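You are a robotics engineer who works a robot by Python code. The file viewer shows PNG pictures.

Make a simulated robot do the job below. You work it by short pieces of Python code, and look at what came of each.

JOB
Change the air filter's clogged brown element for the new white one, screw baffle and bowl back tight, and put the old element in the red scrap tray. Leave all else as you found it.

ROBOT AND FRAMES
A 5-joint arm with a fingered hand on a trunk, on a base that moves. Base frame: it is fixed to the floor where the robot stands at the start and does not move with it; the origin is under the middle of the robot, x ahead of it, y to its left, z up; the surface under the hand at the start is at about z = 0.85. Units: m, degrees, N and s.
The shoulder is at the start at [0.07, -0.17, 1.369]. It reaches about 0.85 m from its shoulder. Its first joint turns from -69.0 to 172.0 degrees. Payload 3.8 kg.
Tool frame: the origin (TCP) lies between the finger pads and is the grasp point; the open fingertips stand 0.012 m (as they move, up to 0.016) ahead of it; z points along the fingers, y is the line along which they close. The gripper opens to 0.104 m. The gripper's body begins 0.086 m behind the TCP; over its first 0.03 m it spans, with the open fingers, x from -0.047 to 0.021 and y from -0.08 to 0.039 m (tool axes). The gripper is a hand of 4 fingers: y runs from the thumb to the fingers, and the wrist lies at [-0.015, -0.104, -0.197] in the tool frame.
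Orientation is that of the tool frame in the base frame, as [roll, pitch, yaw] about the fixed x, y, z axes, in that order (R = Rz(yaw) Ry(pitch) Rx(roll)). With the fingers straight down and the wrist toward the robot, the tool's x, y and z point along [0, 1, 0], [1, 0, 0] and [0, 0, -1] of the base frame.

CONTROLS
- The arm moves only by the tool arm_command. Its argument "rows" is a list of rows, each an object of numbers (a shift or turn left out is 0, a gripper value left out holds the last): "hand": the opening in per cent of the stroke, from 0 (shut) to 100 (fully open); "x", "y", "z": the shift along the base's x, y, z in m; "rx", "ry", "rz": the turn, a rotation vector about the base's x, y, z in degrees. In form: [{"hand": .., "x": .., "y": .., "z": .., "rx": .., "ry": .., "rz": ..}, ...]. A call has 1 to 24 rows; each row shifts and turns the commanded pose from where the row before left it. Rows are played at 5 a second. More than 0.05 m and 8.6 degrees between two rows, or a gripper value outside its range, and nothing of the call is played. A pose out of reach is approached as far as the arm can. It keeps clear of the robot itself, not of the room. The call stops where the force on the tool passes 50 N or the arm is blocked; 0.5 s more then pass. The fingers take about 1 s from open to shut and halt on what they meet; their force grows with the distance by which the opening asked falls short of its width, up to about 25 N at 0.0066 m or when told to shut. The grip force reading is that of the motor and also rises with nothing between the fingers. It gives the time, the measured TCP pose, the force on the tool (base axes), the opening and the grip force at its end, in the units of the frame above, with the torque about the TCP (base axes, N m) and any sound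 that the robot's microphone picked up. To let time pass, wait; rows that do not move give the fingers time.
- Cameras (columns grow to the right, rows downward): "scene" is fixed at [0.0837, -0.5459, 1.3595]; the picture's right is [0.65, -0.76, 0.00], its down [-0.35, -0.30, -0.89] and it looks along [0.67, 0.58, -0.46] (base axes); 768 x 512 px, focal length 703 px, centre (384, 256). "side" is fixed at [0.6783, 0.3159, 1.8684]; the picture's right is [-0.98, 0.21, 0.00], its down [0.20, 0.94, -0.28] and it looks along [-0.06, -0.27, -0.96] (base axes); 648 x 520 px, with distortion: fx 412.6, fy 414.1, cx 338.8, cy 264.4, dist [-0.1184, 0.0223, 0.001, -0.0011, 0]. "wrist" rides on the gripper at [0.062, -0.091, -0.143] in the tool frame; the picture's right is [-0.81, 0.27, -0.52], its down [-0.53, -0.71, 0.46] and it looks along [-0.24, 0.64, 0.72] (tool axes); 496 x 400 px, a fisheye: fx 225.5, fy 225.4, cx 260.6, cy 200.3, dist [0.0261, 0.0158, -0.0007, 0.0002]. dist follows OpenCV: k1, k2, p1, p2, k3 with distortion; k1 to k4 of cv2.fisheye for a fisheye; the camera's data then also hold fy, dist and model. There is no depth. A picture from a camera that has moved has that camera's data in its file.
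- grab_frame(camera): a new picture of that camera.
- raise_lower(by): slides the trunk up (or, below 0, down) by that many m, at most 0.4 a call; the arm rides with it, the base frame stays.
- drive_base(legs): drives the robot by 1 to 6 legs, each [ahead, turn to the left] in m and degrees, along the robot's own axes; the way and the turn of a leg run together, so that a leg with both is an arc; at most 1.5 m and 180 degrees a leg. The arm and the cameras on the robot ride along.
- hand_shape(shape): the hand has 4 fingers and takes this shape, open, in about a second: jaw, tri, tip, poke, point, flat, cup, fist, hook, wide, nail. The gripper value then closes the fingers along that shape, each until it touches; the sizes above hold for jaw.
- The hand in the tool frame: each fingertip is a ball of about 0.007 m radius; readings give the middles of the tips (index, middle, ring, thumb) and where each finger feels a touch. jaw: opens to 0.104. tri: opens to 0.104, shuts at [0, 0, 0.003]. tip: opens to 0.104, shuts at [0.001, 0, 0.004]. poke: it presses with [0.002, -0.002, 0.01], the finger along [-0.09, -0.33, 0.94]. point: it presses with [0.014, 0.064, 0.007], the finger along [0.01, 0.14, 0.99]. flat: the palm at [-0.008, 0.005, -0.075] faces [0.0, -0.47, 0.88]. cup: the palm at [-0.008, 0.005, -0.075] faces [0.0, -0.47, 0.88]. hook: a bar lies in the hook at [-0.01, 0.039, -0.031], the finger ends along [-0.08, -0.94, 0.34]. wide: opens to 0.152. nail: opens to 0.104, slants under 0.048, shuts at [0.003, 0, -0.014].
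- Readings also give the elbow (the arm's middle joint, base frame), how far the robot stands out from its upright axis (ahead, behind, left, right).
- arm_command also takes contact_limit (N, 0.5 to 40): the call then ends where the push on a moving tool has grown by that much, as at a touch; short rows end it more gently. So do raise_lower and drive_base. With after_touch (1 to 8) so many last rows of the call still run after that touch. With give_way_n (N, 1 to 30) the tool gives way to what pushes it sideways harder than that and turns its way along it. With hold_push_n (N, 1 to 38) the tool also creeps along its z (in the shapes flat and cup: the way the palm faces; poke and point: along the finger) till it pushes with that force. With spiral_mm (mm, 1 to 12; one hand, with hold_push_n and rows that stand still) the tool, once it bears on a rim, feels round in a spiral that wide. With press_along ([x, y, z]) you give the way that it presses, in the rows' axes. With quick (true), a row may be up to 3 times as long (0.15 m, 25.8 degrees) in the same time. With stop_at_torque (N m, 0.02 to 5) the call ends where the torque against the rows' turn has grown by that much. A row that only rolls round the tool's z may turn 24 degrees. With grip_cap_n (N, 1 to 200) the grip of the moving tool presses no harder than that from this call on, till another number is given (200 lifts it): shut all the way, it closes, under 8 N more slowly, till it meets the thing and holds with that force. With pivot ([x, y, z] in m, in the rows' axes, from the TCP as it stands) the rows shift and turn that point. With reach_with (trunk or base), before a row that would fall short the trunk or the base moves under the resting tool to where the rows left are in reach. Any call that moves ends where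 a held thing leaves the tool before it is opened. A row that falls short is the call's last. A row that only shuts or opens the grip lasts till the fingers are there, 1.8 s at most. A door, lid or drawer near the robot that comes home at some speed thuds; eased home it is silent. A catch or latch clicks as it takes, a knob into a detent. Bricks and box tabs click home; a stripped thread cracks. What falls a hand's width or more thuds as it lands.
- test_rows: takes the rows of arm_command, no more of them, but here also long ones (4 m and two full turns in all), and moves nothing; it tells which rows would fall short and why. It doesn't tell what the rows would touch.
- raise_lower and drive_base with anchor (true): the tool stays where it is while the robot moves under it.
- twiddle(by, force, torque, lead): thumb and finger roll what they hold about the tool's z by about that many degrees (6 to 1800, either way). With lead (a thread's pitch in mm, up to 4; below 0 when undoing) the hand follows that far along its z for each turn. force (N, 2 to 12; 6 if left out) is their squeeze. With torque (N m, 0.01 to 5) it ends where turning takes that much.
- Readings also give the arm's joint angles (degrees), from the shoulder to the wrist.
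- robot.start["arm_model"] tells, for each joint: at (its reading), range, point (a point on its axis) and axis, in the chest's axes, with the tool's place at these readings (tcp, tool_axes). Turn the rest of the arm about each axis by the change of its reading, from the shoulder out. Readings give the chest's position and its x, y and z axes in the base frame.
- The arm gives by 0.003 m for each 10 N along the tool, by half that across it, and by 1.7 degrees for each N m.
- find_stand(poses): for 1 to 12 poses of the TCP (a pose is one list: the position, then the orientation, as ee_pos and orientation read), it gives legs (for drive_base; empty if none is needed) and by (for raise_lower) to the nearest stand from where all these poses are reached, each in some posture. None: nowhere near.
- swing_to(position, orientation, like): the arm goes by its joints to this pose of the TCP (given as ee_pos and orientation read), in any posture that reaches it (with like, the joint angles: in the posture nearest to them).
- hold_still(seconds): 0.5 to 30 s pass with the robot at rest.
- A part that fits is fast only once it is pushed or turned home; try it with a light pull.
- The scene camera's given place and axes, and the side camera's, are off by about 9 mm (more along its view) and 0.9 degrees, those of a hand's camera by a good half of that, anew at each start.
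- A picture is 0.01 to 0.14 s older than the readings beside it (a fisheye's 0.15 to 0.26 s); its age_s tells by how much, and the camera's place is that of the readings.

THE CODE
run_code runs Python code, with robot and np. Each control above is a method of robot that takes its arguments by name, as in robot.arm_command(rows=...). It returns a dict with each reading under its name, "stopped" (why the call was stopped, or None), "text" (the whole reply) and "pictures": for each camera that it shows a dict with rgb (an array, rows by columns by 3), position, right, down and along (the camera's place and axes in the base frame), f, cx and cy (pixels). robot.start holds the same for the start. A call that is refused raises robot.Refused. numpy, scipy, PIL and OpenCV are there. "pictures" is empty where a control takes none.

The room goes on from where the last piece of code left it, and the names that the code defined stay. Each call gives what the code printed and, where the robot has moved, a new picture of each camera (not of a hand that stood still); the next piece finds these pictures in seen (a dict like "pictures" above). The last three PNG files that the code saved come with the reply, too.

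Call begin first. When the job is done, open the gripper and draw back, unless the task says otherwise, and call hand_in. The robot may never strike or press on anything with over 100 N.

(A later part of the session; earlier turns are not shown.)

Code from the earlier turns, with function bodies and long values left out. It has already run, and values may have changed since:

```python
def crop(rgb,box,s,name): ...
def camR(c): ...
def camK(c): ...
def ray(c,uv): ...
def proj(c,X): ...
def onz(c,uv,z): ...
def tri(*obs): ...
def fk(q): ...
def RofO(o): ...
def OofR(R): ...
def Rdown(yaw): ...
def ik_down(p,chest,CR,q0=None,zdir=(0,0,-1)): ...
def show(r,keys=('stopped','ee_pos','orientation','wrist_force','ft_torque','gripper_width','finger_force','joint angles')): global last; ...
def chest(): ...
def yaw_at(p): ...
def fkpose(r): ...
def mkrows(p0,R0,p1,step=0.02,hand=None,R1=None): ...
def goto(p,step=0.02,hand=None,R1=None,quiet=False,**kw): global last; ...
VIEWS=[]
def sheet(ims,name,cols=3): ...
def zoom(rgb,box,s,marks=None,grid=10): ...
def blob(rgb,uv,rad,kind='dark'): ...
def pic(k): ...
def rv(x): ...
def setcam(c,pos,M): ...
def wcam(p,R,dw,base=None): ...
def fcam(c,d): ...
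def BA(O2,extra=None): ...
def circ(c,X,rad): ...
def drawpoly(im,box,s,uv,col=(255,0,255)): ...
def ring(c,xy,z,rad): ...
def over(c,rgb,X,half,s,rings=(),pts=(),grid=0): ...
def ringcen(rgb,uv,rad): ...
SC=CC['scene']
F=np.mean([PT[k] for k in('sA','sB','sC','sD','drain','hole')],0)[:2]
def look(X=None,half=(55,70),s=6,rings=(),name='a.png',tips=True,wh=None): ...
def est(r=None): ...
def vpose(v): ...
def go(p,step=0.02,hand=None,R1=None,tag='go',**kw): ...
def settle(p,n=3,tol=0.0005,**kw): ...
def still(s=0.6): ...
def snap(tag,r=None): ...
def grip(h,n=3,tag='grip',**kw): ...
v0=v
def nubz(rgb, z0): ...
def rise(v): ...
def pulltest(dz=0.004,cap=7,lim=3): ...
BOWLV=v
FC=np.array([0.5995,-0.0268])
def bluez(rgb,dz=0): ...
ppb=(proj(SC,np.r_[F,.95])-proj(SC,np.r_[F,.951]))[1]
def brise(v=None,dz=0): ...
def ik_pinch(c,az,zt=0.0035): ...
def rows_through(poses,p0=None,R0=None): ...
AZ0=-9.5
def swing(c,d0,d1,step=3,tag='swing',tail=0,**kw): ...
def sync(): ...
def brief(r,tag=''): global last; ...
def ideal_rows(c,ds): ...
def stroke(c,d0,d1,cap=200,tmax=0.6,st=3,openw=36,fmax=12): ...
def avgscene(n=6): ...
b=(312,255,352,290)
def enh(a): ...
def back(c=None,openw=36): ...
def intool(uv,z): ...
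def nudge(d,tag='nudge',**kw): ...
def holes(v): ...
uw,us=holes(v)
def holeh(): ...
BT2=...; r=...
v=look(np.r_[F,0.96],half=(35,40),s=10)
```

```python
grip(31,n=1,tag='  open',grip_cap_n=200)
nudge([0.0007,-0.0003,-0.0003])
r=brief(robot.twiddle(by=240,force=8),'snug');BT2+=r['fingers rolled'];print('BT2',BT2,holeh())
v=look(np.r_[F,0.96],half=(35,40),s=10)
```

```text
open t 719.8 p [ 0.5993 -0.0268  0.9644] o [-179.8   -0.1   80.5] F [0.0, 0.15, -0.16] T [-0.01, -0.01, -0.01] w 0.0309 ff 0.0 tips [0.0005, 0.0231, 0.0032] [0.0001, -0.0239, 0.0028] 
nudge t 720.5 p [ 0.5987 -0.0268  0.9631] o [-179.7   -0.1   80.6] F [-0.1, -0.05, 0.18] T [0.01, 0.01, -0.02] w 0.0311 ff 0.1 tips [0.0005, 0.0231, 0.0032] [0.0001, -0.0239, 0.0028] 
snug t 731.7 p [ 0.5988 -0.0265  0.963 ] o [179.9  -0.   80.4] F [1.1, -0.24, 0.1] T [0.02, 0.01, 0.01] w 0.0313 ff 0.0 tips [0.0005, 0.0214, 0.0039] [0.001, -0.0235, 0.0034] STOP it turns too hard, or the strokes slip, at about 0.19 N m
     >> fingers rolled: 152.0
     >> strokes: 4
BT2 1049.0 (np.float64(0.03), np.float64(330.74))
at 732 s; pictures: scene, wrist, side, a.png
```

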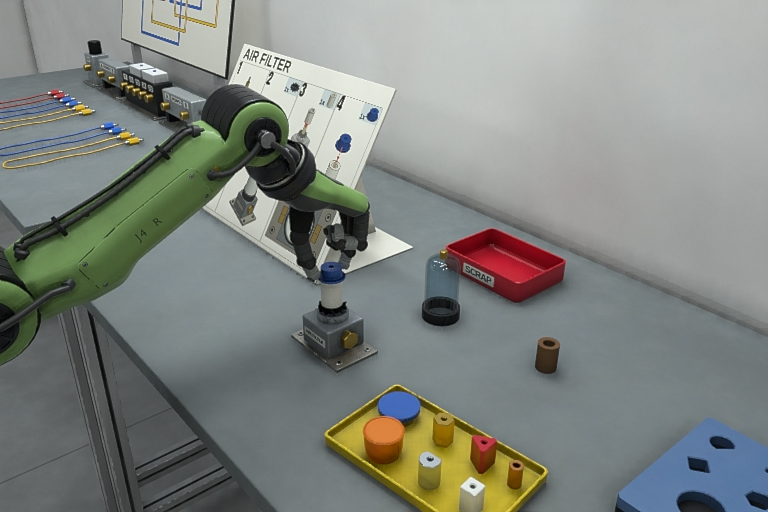

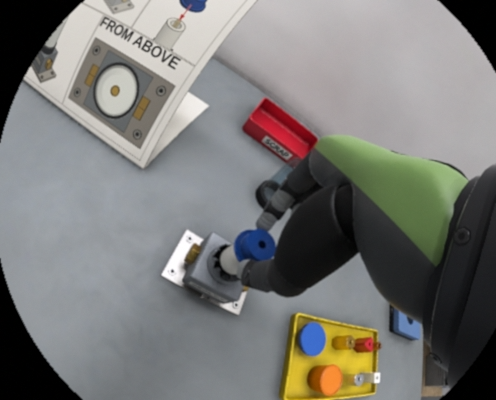

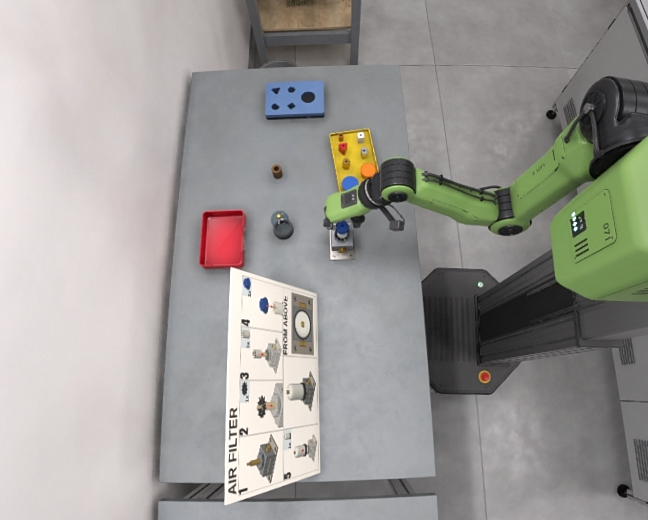

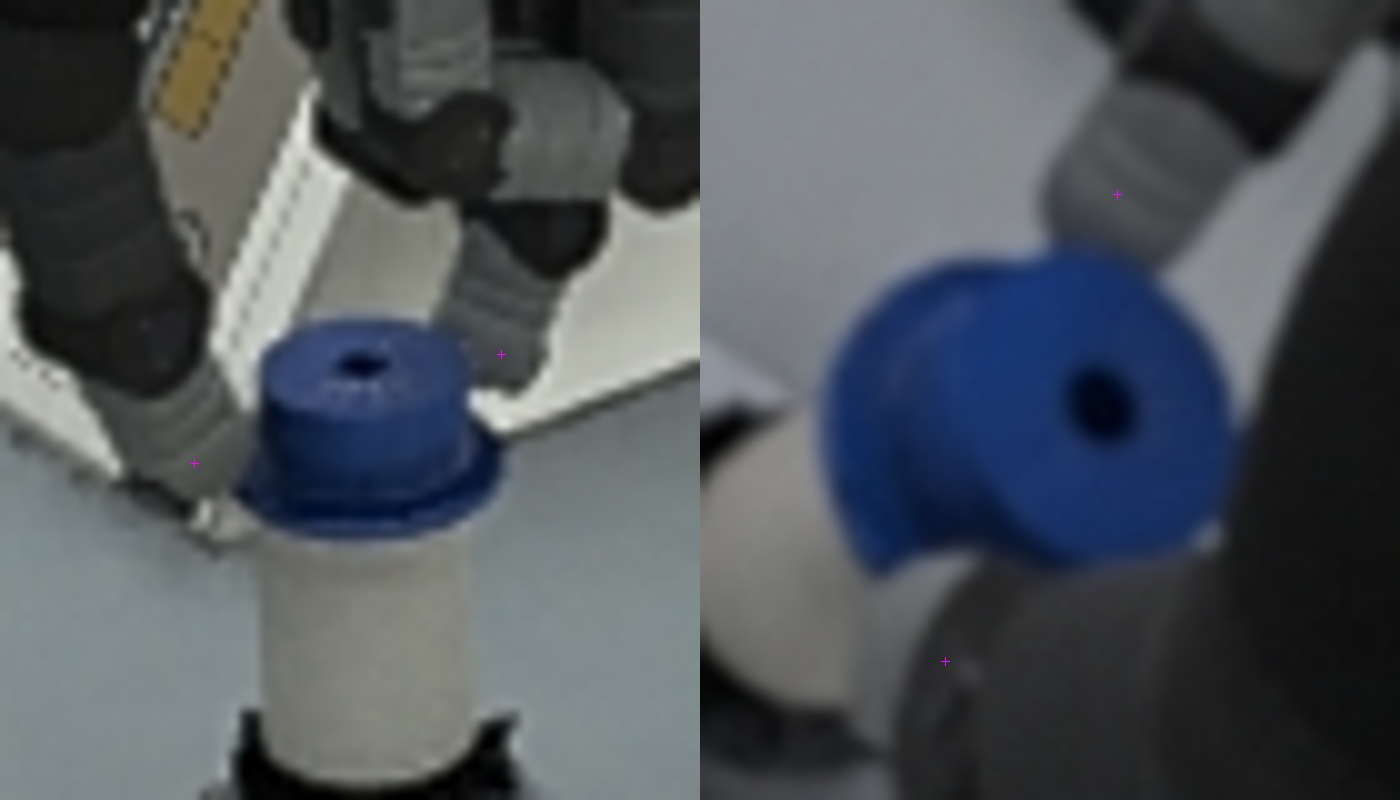

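```python
grip(36,n=1)
go(np.r_[FC,0.99],step=0.01)
r=robot.hand_shape(shape='tri');last=r
grip(36,n=1)
go(np.r_[0.5990,-0.027,0.9637],step=0.005)
settle(np.r_[0.5990,-0.027,0.9637],n=2)
C0=np.array([0.5990,-0.027,0.9602])
r=stroke(C0,18,-18,cap=200,tmax=0.36)
back();print(holeh())
```

```text
grip t 732.4 p [ 0.5989 -0.026   0.963 ] o [179.9  -0.   80.4] F [-0.24, 0.12, -0.02] T [0.03, 0.01, 0.01] w 0.0383 ff 0.1 tips [-0.0005, 0.0252, 0.004] [0.0014, -0.0271, 0.0032] 
go t 733.5 p [ 0.5993 -0.0278  0.992 ] o [179.9  -0.   80.4] F [0.3, -0.4, 0.0] T [0.01, 0.02, -0.02] w 0.0383 ff 0.0 tips [-0.0005, 0.0252, 0.004] [0.0014, -0.0271, 0.0032] 
grip t 735.9 p [ 0.5994 -0.0279  0.992 ] o [179.9  -0.   80.4] F [-0.01, 0.17, 0.1] T [0.0, -0.02, -0.02] w 0.0366 ff 0.0 tips [0.009, 0.0247, 0.0035] [0.0, -0.0264, 0.0036] 
go t 737.4 p [ 0.6002 -0.0278  0.9632] o [179.8   0.1  80.3] F [-0.8, 0.7, 0.5] T [0.01, 0.03, 0.01] w 0.0367 ff 0.1 tips [0.0086, 0.026, 0.004] [-0.0002, -0.0272, 0.0026] 
 settle t 738.1 p [ 0.5987 -0.0257  0.963 ] o [-179.7   -0.2   80.5] F [0.3, 0.2, 0.1] T [0.01, 0.03, 0.02] w 0.0367 ff 0.1 tips [0.0086, 0.026, 0.004] [-0.0002, -0.0272, 0.0026] 
 settle t 738.6 p [ 0.5993 -0.0275  0.9634] o [179.9   0.1  80.4] F [0.6, -1.1, 0.0] T [-0.03, 0.01, -0.02] w 0.0367 ff 0.0 tips [0.0086, 0.026, 0.004] [-0.0002, -0.0272, 0.0026] 
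open t 739.1 p [ 0.599  -0.0275  0.9632] o [179.9   0.1  80.4] F [0.51, -0.18, -0.08] T [-0.01, -0.01, -0.05] w 0.0367 ff 0.2 tips [0.0086, 0.026, 0.004] [-0.0002, -0.0272, 0.0026] 
wind t 741.1 p [ 0.5986 -0.0275  0.964 ] o [-180.    12.4   98.6] F [-0.7, -0.3, -0.5] T [-0.02, 0.03, 0.0] w 0.0367 ff 0.1 tips [0.0086, 0.026, 0.004] [-0.0002, -0.0272, 0.0026] 
fix t 741.7 p [ 0.5993 -0.0268  0.9627] o [-180.    12.3   98.6] F [0.42, 0.12, 0.28] T [-0.02, -0.03, 0.02] w 0.0367 ff 0.1 tips [0.0086, 0.026, 0.004] [-0.0002, -0.0272, 0.0026] 
fix t 742.4 p [ 0.599  -0.0257  0.9645] o [180.   12.2  98.6] F [0.12, 0.11, -0.15] T [-0.01, 0.0, -0.03] w 0.0367 ff 0.1 tips [0.0086, 0.026, 0.004] [-0.0002, -0.0272, 0.0026] 
shut t 744.3 p [ 0.5992 -0.0256  0.9646] o [179.9  12.2  98.6] F [-0.07, 0.7, 0.02] T [0.01, -0.07, 0.01] w 0.0163 ff 22.8 tips [0.0095, 0.014, 0.0039] [0.0015, -0.0156, 0.003] 
     >> touch: [[0.0059, 0.0119, 0.0069], [-0.0082, 0.0116, 0.0028], -, [-0.0012, -0.0116, 0.0035]]
  d=15 yaw 95.8 T=[0.01, -0.07, 0.03] F=[-1.26, 1.48, 0.34] w=0.0156 ff=24.8 tips x [0.0101, -0.0095, -0.0253, 0.0005] [] 
  d=12 yaw 92.8 T=[-0.01, -0.05, 0.06] F=[-2.3, 2.52, 0.09] w=0.0146 ff=24.6 tips x [0.0101, -0.0076, -0.0253, -0.0009] [] 
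  d=9 yaw 89.8 T=[-0.02, -0.04, 0.09] F=[0.11, 3.07, -0.43] w=0.0145 ff=25.0 tips x [0.0095, -0.0084, -0.0253, -0.0018] [] 
  d=6 yaw 87.0 T=[0.0, -0.06, 0.1] F=[0.37, 2.74, -0.3] w=0.0145 ff=24.3 tips x [0.0096, -0.0084, -0.0253, -0.0018] [] 
  d=3 yaw 84.0 T=[-0.07, 0.01, 0.21] F=[0.58, 1.14, 0.23] w=0.0145 ff=24.8 tips x [0.0096, -0.0084, -0.0253, -0.0018] [] 
  d=0 yaw 81.2 T=[-0.02, 0.0, 0.23] F=[-0.43, 0.42, -0.11] w=0.0146 ff=24.8 tips x [0.0091, -0.0105, -0.0253, -0.001] [] 
  d=-3 yaw 77.7 T=[-0.05, -0.04, 0.25] F=[-0.3, 1.55, -0.73] w=0.0145 ff=25.1 tips x [0.0091, -0.0105, -0.0253, -0.001] [] 
  d=-6 yaw 75.2 T=[-0.06, -0.02, 0.22] F=[0.0, 2.15, -1.1] w=0.0145 ff=24.5 tips x [0.0091, -0.0086, -0.0253, 0.0002] [] 
  d=-9 yaw 71.9 T=[-0.05, -0.05, 0.2] F=[0.79, -0.98, -0.86] w=0.0144 ff=25.1 tips x [0.009, -0.0081, -0.0253, 0.0002] [] 
  d=-12 yaw 69.2 T=[-0.11, 0.0, 0.24] F=[1.03, -1.63, 0.07] w=0.0145 ff=25.5 tips x [0.009, -0.0079, -0.0253, -0.0007] [] 
  d=-15 yaw 66.2 T=[-0.13, -0.05, 0.26] F=[1.86, -0.33, -0.94] w=0.0146 ff=24.9 tips x [0.0082, -0.0064, -0.0253, -0.0007] [] 
  d=-18 yaw 63.1 T=[-0.19, 0.0, 0.26] F=[1.16, -2.48, -0.07] w=0.0148 ff=25.1 tips x [0.0082, -0.0064, -0.0253, -0.0002] [] 
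open t 755.6 p [ 0.5985 -0.0278  0.9658] o [-179.9  -11.8   62.6] F [0.48, -0.47, -0.61] T [-0.01, 0.03, 0.0] w 0.0386 ff 0.1 tips [0.0083, 0.0258, 0.0037] [0.0, -0.027, 0.0033] 
back t 757.4 p [ 0.5988 -0.0267  0.9652] o [179.7   0.2  80.7] F [0.4, 0.2, 0.5] T [0.03, 0.01, 0.01] w 0.0386 ff 0.1 tips [0.0083, 0.0258, 0.0037] [0.0, -0.027, 0.0033] 
 settle t 757.9 p [ 0.5986 -0.0263  0.9632] o [-179.8   -0.2   80.2] F [-0.1, 0.5, 0.2] T [0.0, 0.01, -0.02] w 0.0386 ff 0.0 tips [0.0083, 0.0258, 0.0037] [0.0, -0.027, 0.0033] 
(np.float64(-0.03), np.float64(330.75))
at 758 s; pictures: scene, wrist, side
```

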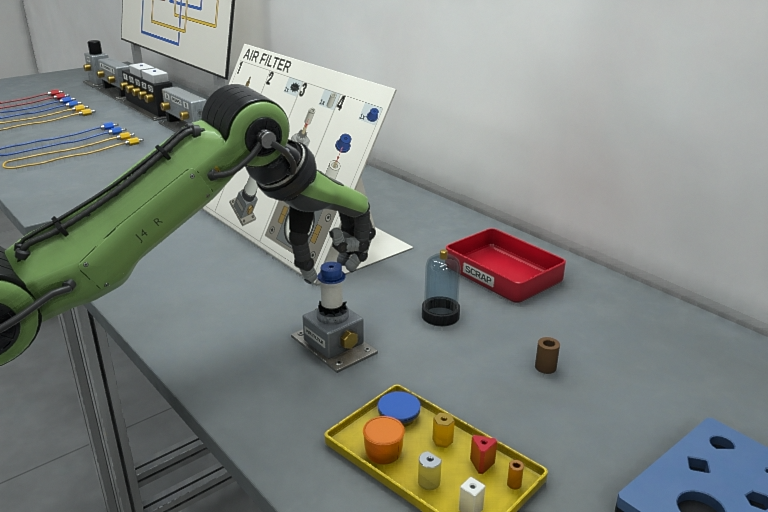

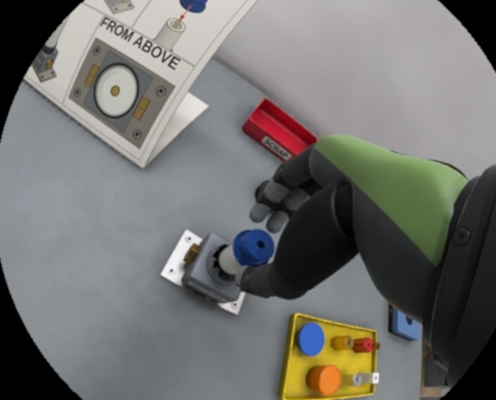

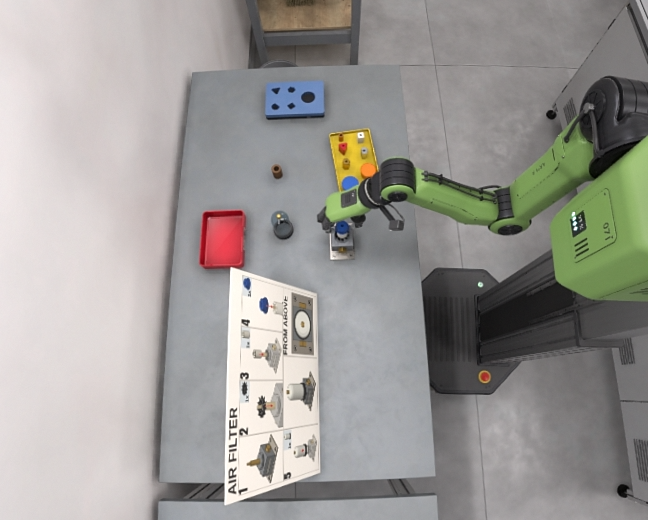

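```python
for k in range(2):
    r=stroke(C0,18,-18,cap=200,tmax=0.345)
    T=np.mean([robot.hold_still(seconds=0.5)['ft_torque'][2] for i in range(3)]);print('held torque',T)
    if T>0.31: break
back();print(holeh())
```

```text
open t 758.4 p [ 0.5987 -0.0263  0.9632] o [-179.8   -0.2   80.1] F [0.2, 0.64, 0.03] T [0.0, 0.0, -0.01] w 0.0386 ff 0.0 tips [0.0083, 0.0258, 0.0037] [0.0, -0.027, 0.0033] 
wind t 760.1 p [ 0.5986 -0.0261  0.9629] o [-179.8   12.    98.5] F [0.4, 0.1, -0.2] T [0.02, 0.0, 0.03] w 0.0386 ff 0.1 tips [0.0083, 0.0258, 0.0037] [0.0, -0.027, 0.0033] 
fix t 760.8 p [ 0.5992 -0.027   0.9633] o [-179.8   12.    98.5] F [0.15, 0.51, -0.2] T [0.0, -0.01, 0.0] w 0.0386 ff 0.0 tips [0.0083, 0.0258, 0.0037] [0.0, -0.027, 0.0033] 
fix t 761.5 p [ 0.5982 -0.0267  0.9638] o [-179.8   12.    98.5] F [0.08, -0.02, -0.5] T [0.02, 0.04, -0.03] w 0.0386 ff 0.1 tips [0.0083, 0.0258, 0.0037] [0.0, -0.027, 0.0033] 
shut t 763.4 p [ 0.5982 -0.0267  0.9638] o [-179.9   12.    98.5] F [-0.1, -0.12, 0.26] T [0.07, -0.04, 0.04] w 0.0182 ff 20.0 tips [0.0082, 0.0147, 0.0043] [0.0, -0.0172, 0.0041] 
     >> touch: [[0.0062, 0.014, 0.0088], [-0.0066, 0.012, 0.0028], -, [-0.0009, -0.0123, 0.0033]]
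  d=15 yaw 95.6 T=[-0.03, -0.09, 0.04] F=[-1.26, -2.93, 0.27] w=0.0171 ff=24.9 tips x [0.0082, -0.0086, -0.0254, -0.0004] [] 
  d=12 yaw 92.8 T=[-0.02, -0.12, 0.11] F=[-2.34, -2.04, 0.18] w=0.0165 ff=24.8 tips x [0.0082, -0.0086, -0.0254, -0.0019] [] 
  d=9 yaw 89.8 T=[-0.01, -0.05, 0.09] F=[-2.16, -1.26, 0.03] w=0.0161 ff=24.2 tips x [0.0085, -0.0086, -0.0254, -0.0002] [] 
  d=6 yaw 87.0 T=[-0.04, -0.01, 0.16] F=[-2.17, 1.15, 0.04] w=0.0161 ff=25.1 tips x [0.0088, -0.01, -0.0254, 0.0007] [] 
  d=3 yaw 84.0 T=[-0.02, 0.01, 0.18] F=[-0.63, 2.4, 0.27] w=0.0162 ff=25.4 tips x [0.0088, -0.01, -0.0254, 0.0] [] 
  d=0 yaw 81.1 T=[-0.07, -0.02, 0.18] F=[-0.88, 3.49, 0.09] w=0.0162 ff=25.1 tips x [0.0088, -0.0098, -0.0254, -0.0011] [] 
  d=-3 yaw 78.1 T=[-0.03, 0.0, 0.22] F=[0.46, 5.87, -0.28] w=0.0165 ff=25.2 tips x [0.0074, -0.0098, -0.0254, -0.002] [] 
  d=-6 yaw 75.0 T=[-0.08, -0.03, 0.24] F=[0.23, 6.59, -0.23] w=0.0164 ff=24.5 tips x [0.0074, -0.0098, -0.0254, -0.0024] [] 
  d=-9 yaw 72.0 T=[-0.1, -0.06, 0.28] F=[0.7, 6.08, 0.17] w=0.0162 ff=24.9 tips x [0.0074, -0.0072, -0.0254, -0.0024] [] 
  d=-12 yaw 69.0 T=[-0.1, -0.06, 0.31] F=[0.21, 5.84, 0.0] w=0.0157 ff=25.3 tips x [0.0096, -0.0072, -0.0254, -0.0017] [] 
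  d=-15 yaw 66.1 T=[-0.14, -0.09, 0.26] F=[1.32, 6.09, -0.05] w=0.0161 ff=25.0 tips x [0.0096, -0.0072, -0.0254, 0.0001] [] 
  d=-18 yaw 63.1 T=[-0.24, -0.08, 0.31] F=[0.82, 4.69, 0.78] w=0.0164 ff=25.4 tips x [0.0096, -0.0072, -0.0254, 0.0001] [] 
held torque 0.3
open t 775.6 p [ 0.6004 -0.0272  0.9651] o [179.9 -11.8  63.1] F [-0.23, 1.42, -0.04] T [-0.03, -0.01, -0.02] w 0.0391 ff 0.0 tips [0.0094, 0.0256, 0.0034] [0.0002, -0.0277, 0.003] 
wind t 778.5 p [ 0.5995 -0.0258  0.9639] o [179.8  11.7  97.8] F [-0.2, -0.5, -0.3] T [-0.01, 0.01, -0.02] w 0.0394 ff 0.1 tips [0.0094, 0.0256, 0.0034] [0.0002, -0.0277, 0.003] 
fix t 779.2 p [ 0.5995 -0.0252  0.9638] o [179.8  11.6  97.8] F [-0.05, -0.21, 0.15] T [0.0, 0.0, -0.01] w 0.0394 ff 0.2 tips [0.0094, 0.0256, 0.0034] [0.0002, -0.0277, 0.003] 
fix t 779.9 p [ 0.5988 -0.0254  0.9629] o [179.9  11.7  97.7] F [-0.37, -0.53, 0.02] T [-0.03, 0.01, -0.04] w 0.0394 ff 0.1 tips [0.0094, 0.0256, 0.0034] [0.0002, -0.0277, 0.003] 
shut t 782.0 p [ 0.599  -0.0254  0.9632] o [179.8  11.7  97.7] F [0.19, -0.39, 0.37] T [0.03, -0.07, 0.01] w 0.0177 ff 24.6 tips [0.0074, 0.0158, 0.004] [-0.0006, -0.0156, 0.0025] 
     >> touch: [[0.005, 0.0152, 0.0102], [-0.0069, 0.0124, 0.0032], -, [0.0003, -0.0123, 0.0034]]
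  d=15 yaw 95.1 T=[0.04, -0.08, 0.03] F=[-0.85, -0.26, 0.15] w=0.0168 ff=25.0 tips x [0.0094, -0.01, -0.0245, -0.0005] [] 
  d=12 yaw 92.1 T=[0.02, -0.1, 0.11] F=[-0.62, 2.17, -0.01] w=0.0169 ff=24.9 tips x [0.0094, -0.01, -0.0245, -0.0014] [] 
  d=9 yaw 89.0 T=[0.01, -0.03, 0.2] F=[-0.36, 1.32, -0.13] w=0.0165 ff=25.3 tips x [0.0094, -0.01, -0.0245, -0.0027] [] 
  d=6 yaw 86.2 T=[0.04, -0.1, 0.23] F=[-0.58, 0.14, 0.08] w=0.0168 ff=25.1 tips x [0.0094, -0.01, -0.0245, -0.0027] [] 
  d=3 yaw 83.3 T=[0.0, -0.1, 0.31] F=[-0.17, 1.17, -0.13] w=0.0166 ff=25.3 tips x [0.0078, -0.0083, -0.0245, -0.0027] [] 
  d=0 yaw 80.2 T=[-0.02, -0.08, 0.3] F=[0.42, 4.44, 0.04] w=0.0165 ff=25.2 tips x [0.008, -0.0083, -0.0245, -0.0001] [] 
  d=-3 yaw 77.3 T=[-0.05, -0.06, 0.28] F=[4.07, 8.69, -0.33] w=0.0165 ff=25.0 tips x [0.0086, -0.0091, -0.0245, 0.0049] [] 
  d=-6 yaw 74.1 T=[-0.09, -0.03, 0.22] F=[4.34, 11.52, -0.35] w=0.0164 ff=25.3 tips x [0.0089, -0.0077, -0.0245, 0.0041] [] 
held torque 0.16333333333333333
open t 794.6 p [ 0.5991 -0.0248  0.9635] o [-179.9   -4.4   74.2] F [0.54, 2.16, -0.03] T [0.03, 0.03, 0.01] w 0.0389 ff 0.1 tips [0.009, 0.0261, 0.0047] [-0.0003, -0.0277, 0.0029] 
back t 795.8 p [ 0.598  -0.0276  0.9636] o [180.   -0.1  80.1] F [-0.3, -0.2, 0.0] T [-0.02, -0.03, -0.01] w 0.0389 ff 0.0 tips [0.009, 0.0261, 0.0047] [-0.0003, -0.0277, 0.0029] 
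 settle t 796.3 p [ 0.5989 -0.027   0.963 ] o [-179.9    0.    80.6] F [-0.3, 1.1, -0.4] T [0.04, -0.03, -0.01] w 0.0389 ff 0.1 tips [0.009, 0.0261, 0.0047] [-0.0003, -0.0277, 0.0029] 
(np.float64(0.02), np.float64(330.71))
at 796 s; pictures: scene, wrist, side
```

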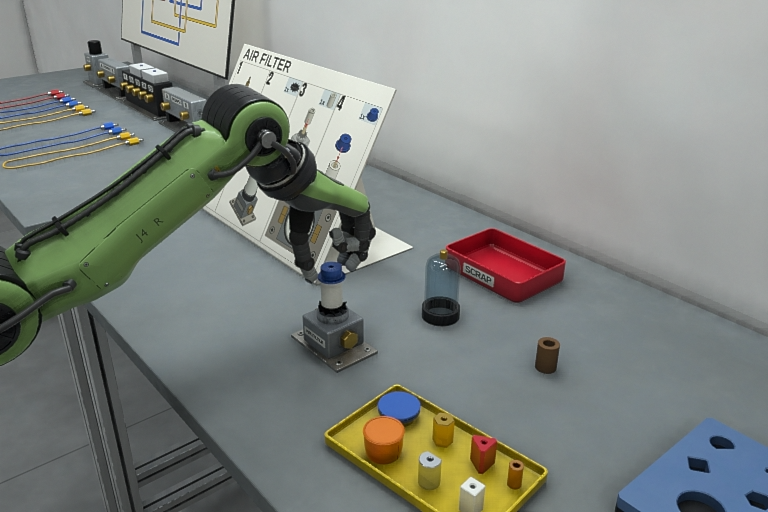

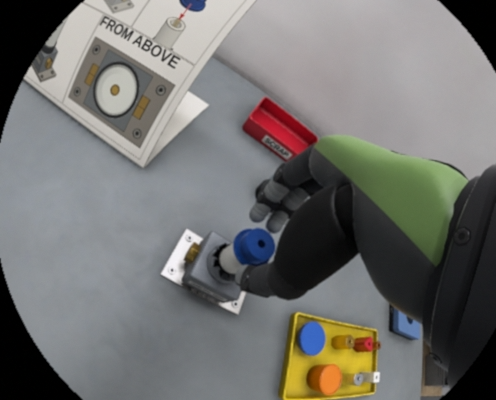

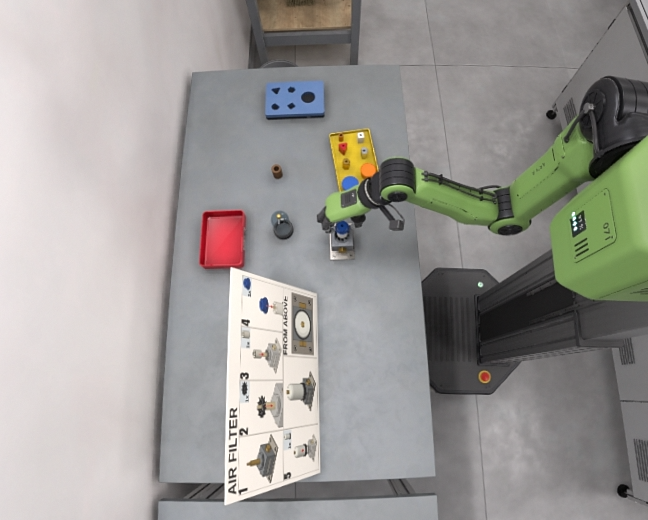

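```python
KNOWN=('clock','ee_pos','orientation','wrist_force','mean force','ft_torque','gripper_width','finger_force','shape','fingertips','joint angles','elbow','joints allow','trunk travel','robot x','stands out','chest','stopped','touch')
def stroke(c,d0,d1,cap=200,tmax=0.6,st=3,openw=36,fmax=9,wmin=0.012):
    sg=np.sign(d1-d0)
    grip(openw,n=1,tag='open')
    cur=OofR(est()[1])[2]-90-AZ0
    n=int(abs(d0-cur)//3)+1
    brief(robot.arm_command(rows=ideal_rows(c,np.linspace(cur,d0,n+1))+[{}]),'wind')
    for k in range(2):
        dp=(ik_pinch(c,AZ0+d0)[0]-est()[0])*.7
        if np.linalg.norm(dp)>0.0005: nudge(dp,'fix')
    grip(0,n=5,grip_cap_n=cap,tag='shut')
    d=d0;off=np.zeros(2)
    while (d1-d)*sg>0.1:
        rows=ideal_rows(c,[d,d+st*sg])
        Fm=np.array(last.get('mean force',[0,0,0]))
        R=est()[1];fx=Fm@R[:,0]
        # a side push along tool x means the pinch is wedging off-centre: lean back against it a little
        corr=-np.clip(fx*0.00006,-0.0004,0.0004)*R[:,0] if abs(fx)>2 else np.zeros(3)
        rows[0]['x']+=float(corr[0]);rows[0]['y']+=float(corr[1])
        r=robot.arm_command(rows=rows+[{},{}]);globals()['last']=r;d+=st*sg
        print(f"  d={d:.0f} yaw {r['orientation'][2]} T={r['ft_torque']} F={r['mean force']} w={r['gripper_width']} ff={r['finger_force']} tips x {[t[0] for t in r['fingertips']]}",[l for l in r['text'].split('\n') if not l.startswith(KNOWN)],r['stopped'] or '')
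        if abs(r['ft_torque'][2])>tmax or r['stopped'] or r['gripper_width']<wmin or np.linalg.norm(r['mean force'])>fmax: break
    return r
C0=np.array([0.5992,-0.0276,0.9598])
r=stroke(C0,15,-15,cap=200,tmax=0.35)
print('held',[robot.hold_still(seconds=0.5)['ft_torque'][2] for i in range(3)])
back();print(holeh())
```

```text
open t 796.7 p [ 0.5989 -0.0269  0.963 ] o [-180.     0.    80.6] F [-0.01, 0.14, 0.13] T [0.03, 0.0, -0.01] w 0.0389 ff 0.0 tips [0.009, 0.0261, 0.0047] [-0.0003, -0.0277, 0.0029] 
wind t 798.1 p [ 0.5984 -0.0264  0.9644] o [-179.8    9.9   95.5] F [0.2, -0.2, -0.2] T [0.01, 0.01, 0.01] w 0.0389 ff 0.0 tips [0.009, 0.0261, 0.0047] [-0.0003, -0.0277, 0.0029] 
fix t 798.8 p [ 0.599  -0.0258  0.9627] o [-179.7    9.8   95.5] F [0.25, -0.05, 0.24] T [-0.02, 0.01, -0.04] w 0.0389 ff 0.1 tips [0.009, 0.0261, 0.0047] [-0.0003, -0.0277, 0.0029] 
fix t 799.5 p [ 0.5994 -0.0268  0.9635] o [-179.7    9.9   95.4] F [0.29, 0.16, -0.31] T [0.0, 0.02, 0.03] w 0.0389 ff 0.1 tips [0.009, 0.0261, 0.0047] [-0.0003, -0.0277, 0.0029] 
shut t 801.8 p [ 0.5991 -0.0269  0.9636] o [-179.9    9.9   95.4] F [-0.24, -0.19, 0.09] T [0.0, -0.06, -0.06] w 0.0175 ff 17.5 tips [0.0093, 0.0141, 0.0038] [0.0, -0.0168, 0.0036] 
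     >> touch: [[0.0062, 0.0146, 0.0102], [-0.0068, 0.0121, 0.0023], -, [-0.0001, -0.0124, 0.0028]]
  d=12 yaw 92.6 T=[0.01, -0.04, 0.07] F=[-1.36, 0.62, 0.5] w=0.0183 ff=25.0 tips x [0.0093, -0.0094, -0.025, 0.0] [] 
  d=9 yaw 89.6 T=[-0.02, -0.06, 0.05] F=[-1.15, -0.42, 0.05] w=0.0155 ff=25.0 tips x [0.0099, -0.0083, -0.025, -0.0012] [] 
  d=6 yaw 86.7 T=[0.01, -0.07, 0.1] F=[-2.28, -0.87, 1.84] w=0.0155 ff=24.7 tips x [0.009, -0.0083, -0.025, -0.0019] [] 
  d=3 yaw 83.6 T=[-0.05, -0.08, 0.19] F=[-0.56, 0.79, 1.74] w=0.0166 ff=24.6 tips x [0.009, -0.0085, -0.025, -0.0032] [] 
  d=0 yaw 80.6 T=[-0.04, -0.02, 0.27] F=[-0.94, 1.13, 0.3] w=0.0166 ff=25.2 tips x [0.0098, -0.0103, -0.025, -0.0021] [] 
  d=-3 yaw 77.8 T=[-0.07, -0.01, 0.33] F=[-0.97, 1.51, 0.26] w=0.0165 ff=25.0 tips x [0.0098, -0.0103, -0.025, -0.0021] [] 
  d=-6 yaw 75.0 T=[-0.07, -0.04, 0.38] F=[-1.5, 2.78, 0.11] w=0.016 ff=24.3 tips x [0.0098, -0.0103, -0.025, -0.0021] [] 
held [0.02, 0.1, 0.14]
open t 813.0 p [ 0.6058 -0.0266  0.9663] o [179.8  -4.   74.5] F [2.85, -0.37, 1.6] T [0.02, 0.02, -0.01] w 0.0375 ff 0.1 tips [0.0088, 0.0256, 0.004] [0.0, -0.0271, 0.0028] 
back t 814.1 p [ 0.601  -0.0271  0.9627] o [180.    0.   80.4] F [-0.1, 0.5, -0.2] T [0.02, 0.0, 0.01] w 0.0375 ff 0.0 tips [0.0088, 0.0256, 0.004] [0.0, -0.0271, 0.0028] 
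 settle t 815.2 p [ 0.5984 -0.029   0.9638] o [-180.     0.1   80.3] F [-0.3, 0.2, 0.5] T [-0.01, 0.02, 0.0] w 0.0375 ff 0.1 tips [0.0088, 0.0256, 0.004] [0.0, -0.0271, 0.0028] 
(np.float64(-0.02), np.float64(330.78))
at 815 s; pictures: scene, wrist, side
```

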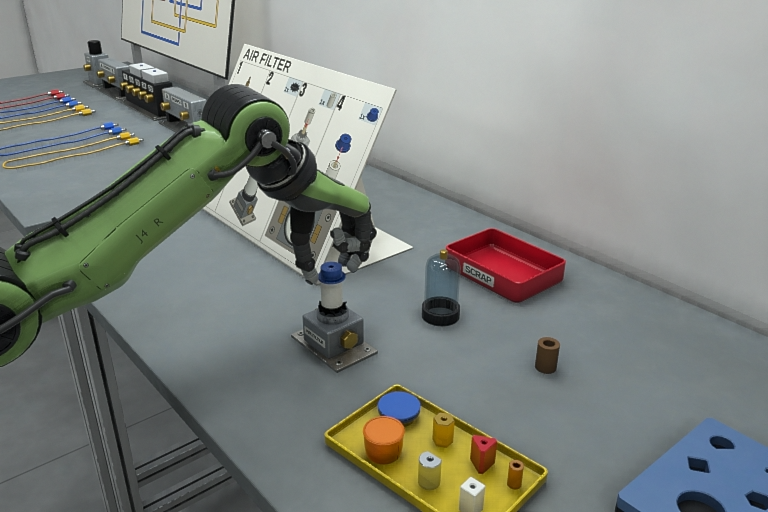

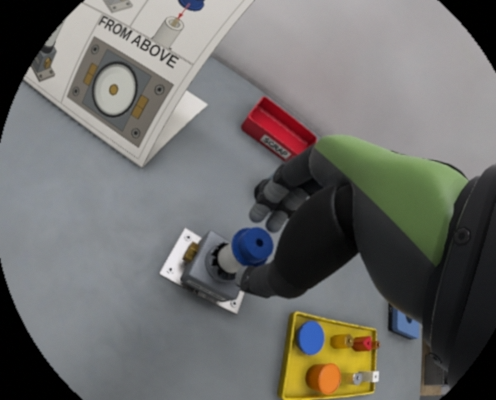

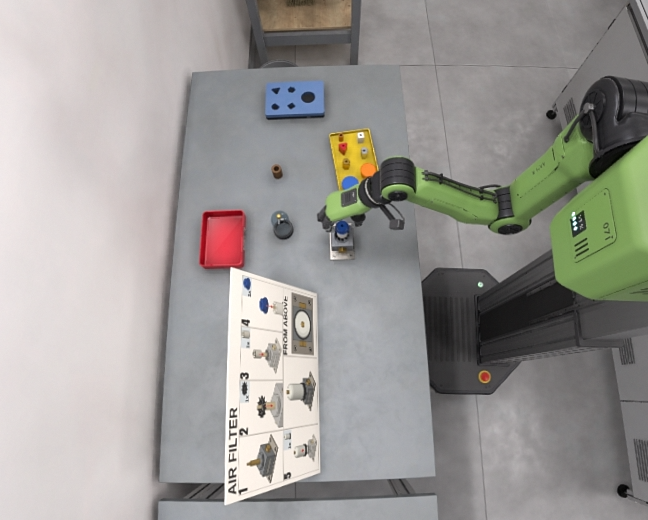

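```python
go(np.r_[FC,0.99],step=0.01)
r=robot.hand_shape(shape='tip');last=r
grip(33,n=1,grip_cap_n=200)
go(np.r_[0.5995,-0.027,0.9637],step=0.005)
settle(np.r_[0.5995,-0.027,0.9637],n=2)
va=snap('x');VIEWS.pop()
r=brief(robot.twiddle(by=90,force=7),'check cw');print(holeh())
grip(33,n=1)
vb_=snap('x');VIEWS.pop()
r,dz=pulltest(dz=0.003,cap=7,lim=3);print(dz,holeh())
grip(36,n=1)
go(np.r_[FC,0.99],step=0.01)
v=look(np.r_[F,0.94],half=(35,45),s=9)
sheet([zoom(enh(x['pics']['scene']['rgb']),b,12,grid=0) for x in (va,vb_)],'b.png',2)
```

```text
go t 816.2 p [ 0.5994 -0.0262  0.991 ] o [179.9   0.1  80.8] F [-0.8, 0.4, -0.1] T [0.0, -0.01, 0.02] w 0.0375 ff 0.1 tips [0.0088, 0.0256, 0.004] [0.0, -0.0271, 0.0028] 
grip t 819.3 p [ 0.5996 -0.0262  0.9906] o [179.9   0.   80.8] F [-0.04, -0.02, 0.01] T [0.02, 0.01, 0.0] w 0.0324 ff 0.1 tips [0.0001, 0.0241, 0.0042] [-0.0004, -0.0249, 0.0032] 
go t 821.0 p [ 0.5994 -0.0279  0.9632] o [-179.8    0.2   80.7] F [-0.3, -1.0, 0.4] T [0.01, -0.02, -0.02] w 0.0337 ff 0.1 tips [0.0001, 0.0241, 0.0042] [-0.0004, -0.0249, 0.0032] 
 settle t 821.4 p [ 0.6004 -0.0265  0.9639] o [179.8  -0.2  80.1] F [0.9, -0.4, -0.2] T [-0.02, -0.01, -0.01] w 0.0337 ff 0.1 tips [0.0001, 0.0241, 0.0042] [-0.0004, -0.0249, 0.0032] 
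 settle t 822.1 p [ 0.5983 -0.0269  0.9638] o [-179.9    0.2   80.7] F [0.0, 0.1, 0.4] T [0.02, 0.01, 0.03] w 0.0337 ff 0.1 tips [0.0001, 0.0241, 0.0042] [-0.0004, -0.0249, 0.0032] 
check cw t 829.3 p [ 0.5988 -0.0268  0.9636] o [-180.     0.1   80.5] F [1.1, 0.11, -0.1] T [0.0, 0.07, 0.0] w 0.0298 ff 0.0 tips [0.0005, 0.023, 0.0041] [0.0001, -0.0214, 0.0033] STOP it turns too hard, or the strokes slip, at about 0.25 N m
     >> fingers rolled: 51.0
     >> strokes: 2
(np.float64(0.01), np.float64(330.81))
grip t 829.8 p [ 0.5988 -0.0269  0.9636] o [-179.9    0.    80.4] F [-0.12, -0.17, 0.02] T [-0.03, 0.02, 0.01] w 0.0336 ff 0.0 tips [-0.0006, 0.0242, 0.004] [0.0, -0.0249, 0.0034] 
  shut t 831.6 p [ 0.599  -0.0274  0.9635] o [-180.     0.    80.4] F [1.6, -0.38, 0.32] T [-0.01, -0.03, 0.0] w 0.0216 ff 6.6 tips [0.0004, 0.0171, 0.0037] [-0.0001, -0.0178, 0.0019] 
     >> touch: [[-0.0003, 0.0123, 0.0035], -, -, [0.0001, -0.0123, 0.0023]]
  pull t 833.0 p [ 0.5984 -0.0272  0.9635] o [-179.9    0.    80.5] F [1.7, -1.1, -0.6] T [-0.02, -0.06, 0.0] w 0.021 ff 7.2 tips [0.0013, 0.018, 0.0038] [-0.0001, -0.0178, 0.0019] STOP stopped in row 4: the force on the tool changed by as much as was asked; the commanded pose now lies on the row's line, as far along as the tool got
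     >> touch: [[0.0002, 0.0136, 0.004], -, -, [-0.0002, -0.0115, 0.0027]]
2.671443051216471e-07 (np.float64(-0.03), np.float64(330.75))
grip t 834.5 p [ 0.5984 -0.0276  0.9647] o [-179.9    0.    80.4] F [0.64, -0.15, -0.43] T [0.03, 0.0, 0.0] w 0.0392 ff 0.0 tips [-0.0006, 0.0259, 0.0034] [-0.0002, -0.0266, 0.0017] 
go t 835.6 p [ 0.5993 -0.026   0.9891] o [-179.9   -0.2   80.6] F [0.7, 0.1, -0.7] T [-0.02, 0.01, -0.02] w 0.0392 ff 0.0 tips [-0.0006, 0.0259, 0.0034] [-0.0002, -0.0266, 0.0017]
at 836 s; pictures: scene, wrist, side, a.png, b.png
```

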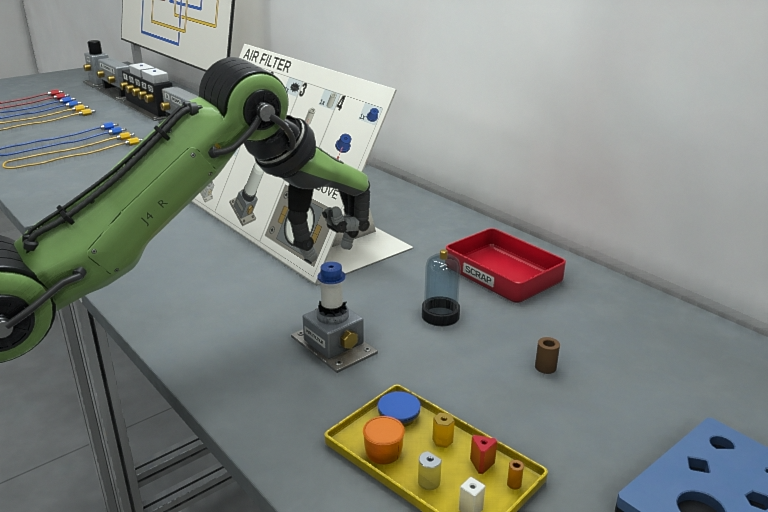

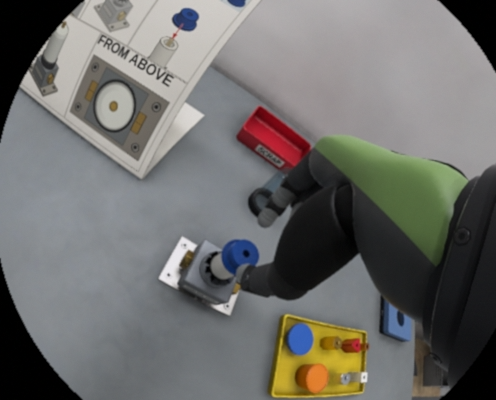

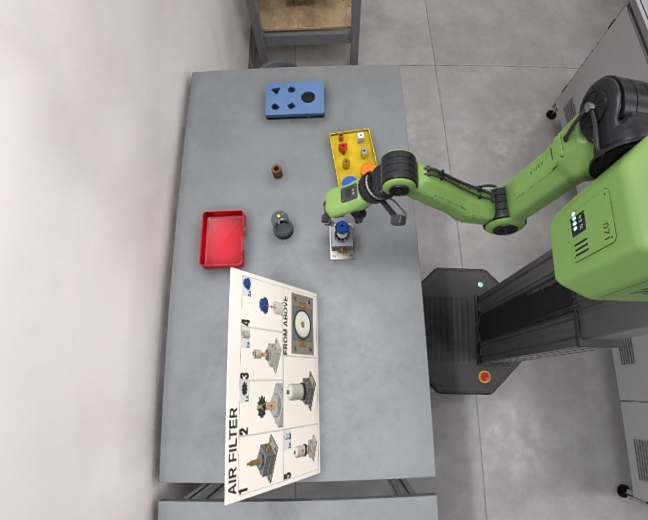

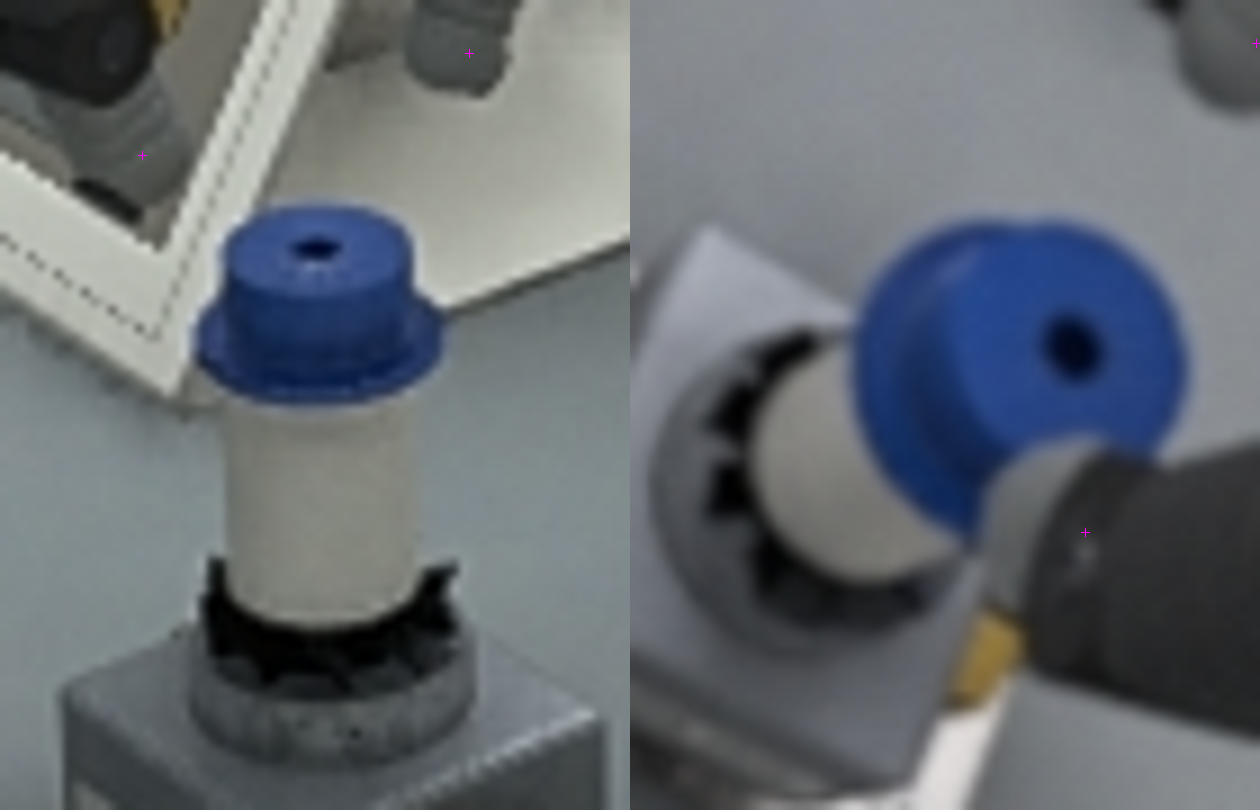

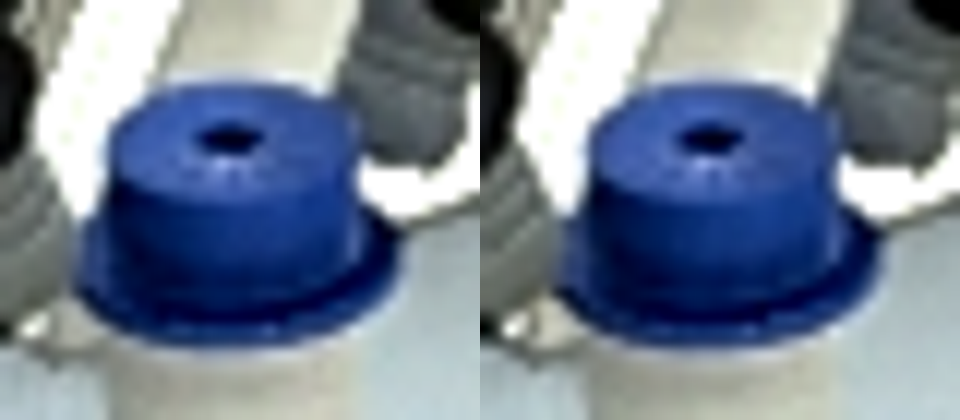

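```python
go(np.r_[FC,1.02],step=0.015,hand=60)
go(np.r_[0.7445,-0.0892,1.0],step=0.02)
go(np.r_[0.7445,-0.0892,0.96],step=0.01)
settle(np.r_[0.7445,-0.0892,0.96],n=1)
go(np.r_[0.7445,-0.0892,0.9295],step=0.004,contact_limit=2.5)
settle(np.r_[0.7445,-0.0892,0.9288],n=2)
still()
v=snap('x');VIEWS.pop()
bw2=(190,195,300,305)
sheet([zoom(v0['pics']['wrist']['rgb'],bw2,6),zoom(v['pics']['wrist']['rgb'],bw2,6),zoom(BOWLV['pics']['wrist']['rgb'],bw2,6)],'a.png',3)
for x in (v0,BOWLV,v): print(blob(x['pics']['wrist']['rgb'],(272,238),9,'gold'))
```

```text
go t 836.7 p [ 0.5996 -0.0272  1.0213] o [-179.9    0.    81. ] F [-0.2, -0.5, 0.9] T [-0.02, -0.02, 0.0] w 0.0599 ff 0.0 tips [0.0004, 0.0388, 0.0038] [0.0, -0.0399, 0.0026] 
go t 838.7 p [ 0.7438 -0.0899  0.9995] o [-180.     0.3   75.7] F [-1.0, 0.1, 0.9] T [0.02, -0.01, -0.02] w 0.0599 ff 0.1 tips [0.0004, 0.0388, 0.0038] [0.0, -0.0399, 0.0026] 
go t 839.8 p [ 0.7447 -0.0892  0.9597] o [179.7  -0.2  75.2] F [-0.1, -0.8, -0.3] T [0.01, 0.02, 0.02] w 0.0599 ff 0.0 tips [0.0004, 0.0388, 0.0038] [0.0, -0.0399, 0.0026] 
 settle t 840.5 p [ 0.7441 -0.0895  0.9585] o [-179.7    0.    75.4] F [0.9, 0.1, 0.2] T [0.01, -0.01, 0.02] w 0.0599 ff 0.1 tips [0.0004, 0.0388, 0.0038] [0.0, -0.0399, 0.0026] 
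go t 842.5 p [ 0.7453 -0.0895  0.9301] o [179.9   0.1  75.5] F [0.1, 0.1, -0.5] T [0.02, 0.02, -0.02] w 0.0599 ff 0.0 tips [0.0004, 0.0388, 0.0038] [0.0, -0.0399, 0.0026] 
 settle t 843.2 p [ 0.7443 -0.0883  0.9296] o [179.9   0.   75.6] F [0.7, -0.3, -0.4] T [0.01, -0.04, -0.03] w 0.0599 ff 0.1 tips [0.0004, 0.0388, 0.0038] [0.0, -0.0399, 0.0026] 
 settle t 843.7 p [ 0.745  -0.0895  0.9289] o [179.9   0.1  75.5] F [-0.4, 1.0, 0.0] T [0.01, -0.01, 0.01] w 0.0599 ff 0.0 tips [0.0004, 0.0388, 0.0038] [0.0, -0.0399, 0.0026] 
still t 844.3 p [ 0.7451 -0.0895  0.9294] o [179.9   0.1  75.5] F [0.07, -0.21, 0.05] T [0.0, 0.0, 0.01] w 0.0599 ff 0.1 tips [0.0004, 0.0388, 0.0038] [0.0, -0.0399, 0.0026] 
[273.4571 234.0816]
[272.8491 237.3521]
[270.6103 236.7069]
at 844 s; pictures: scene, wrist, side, a.png
```

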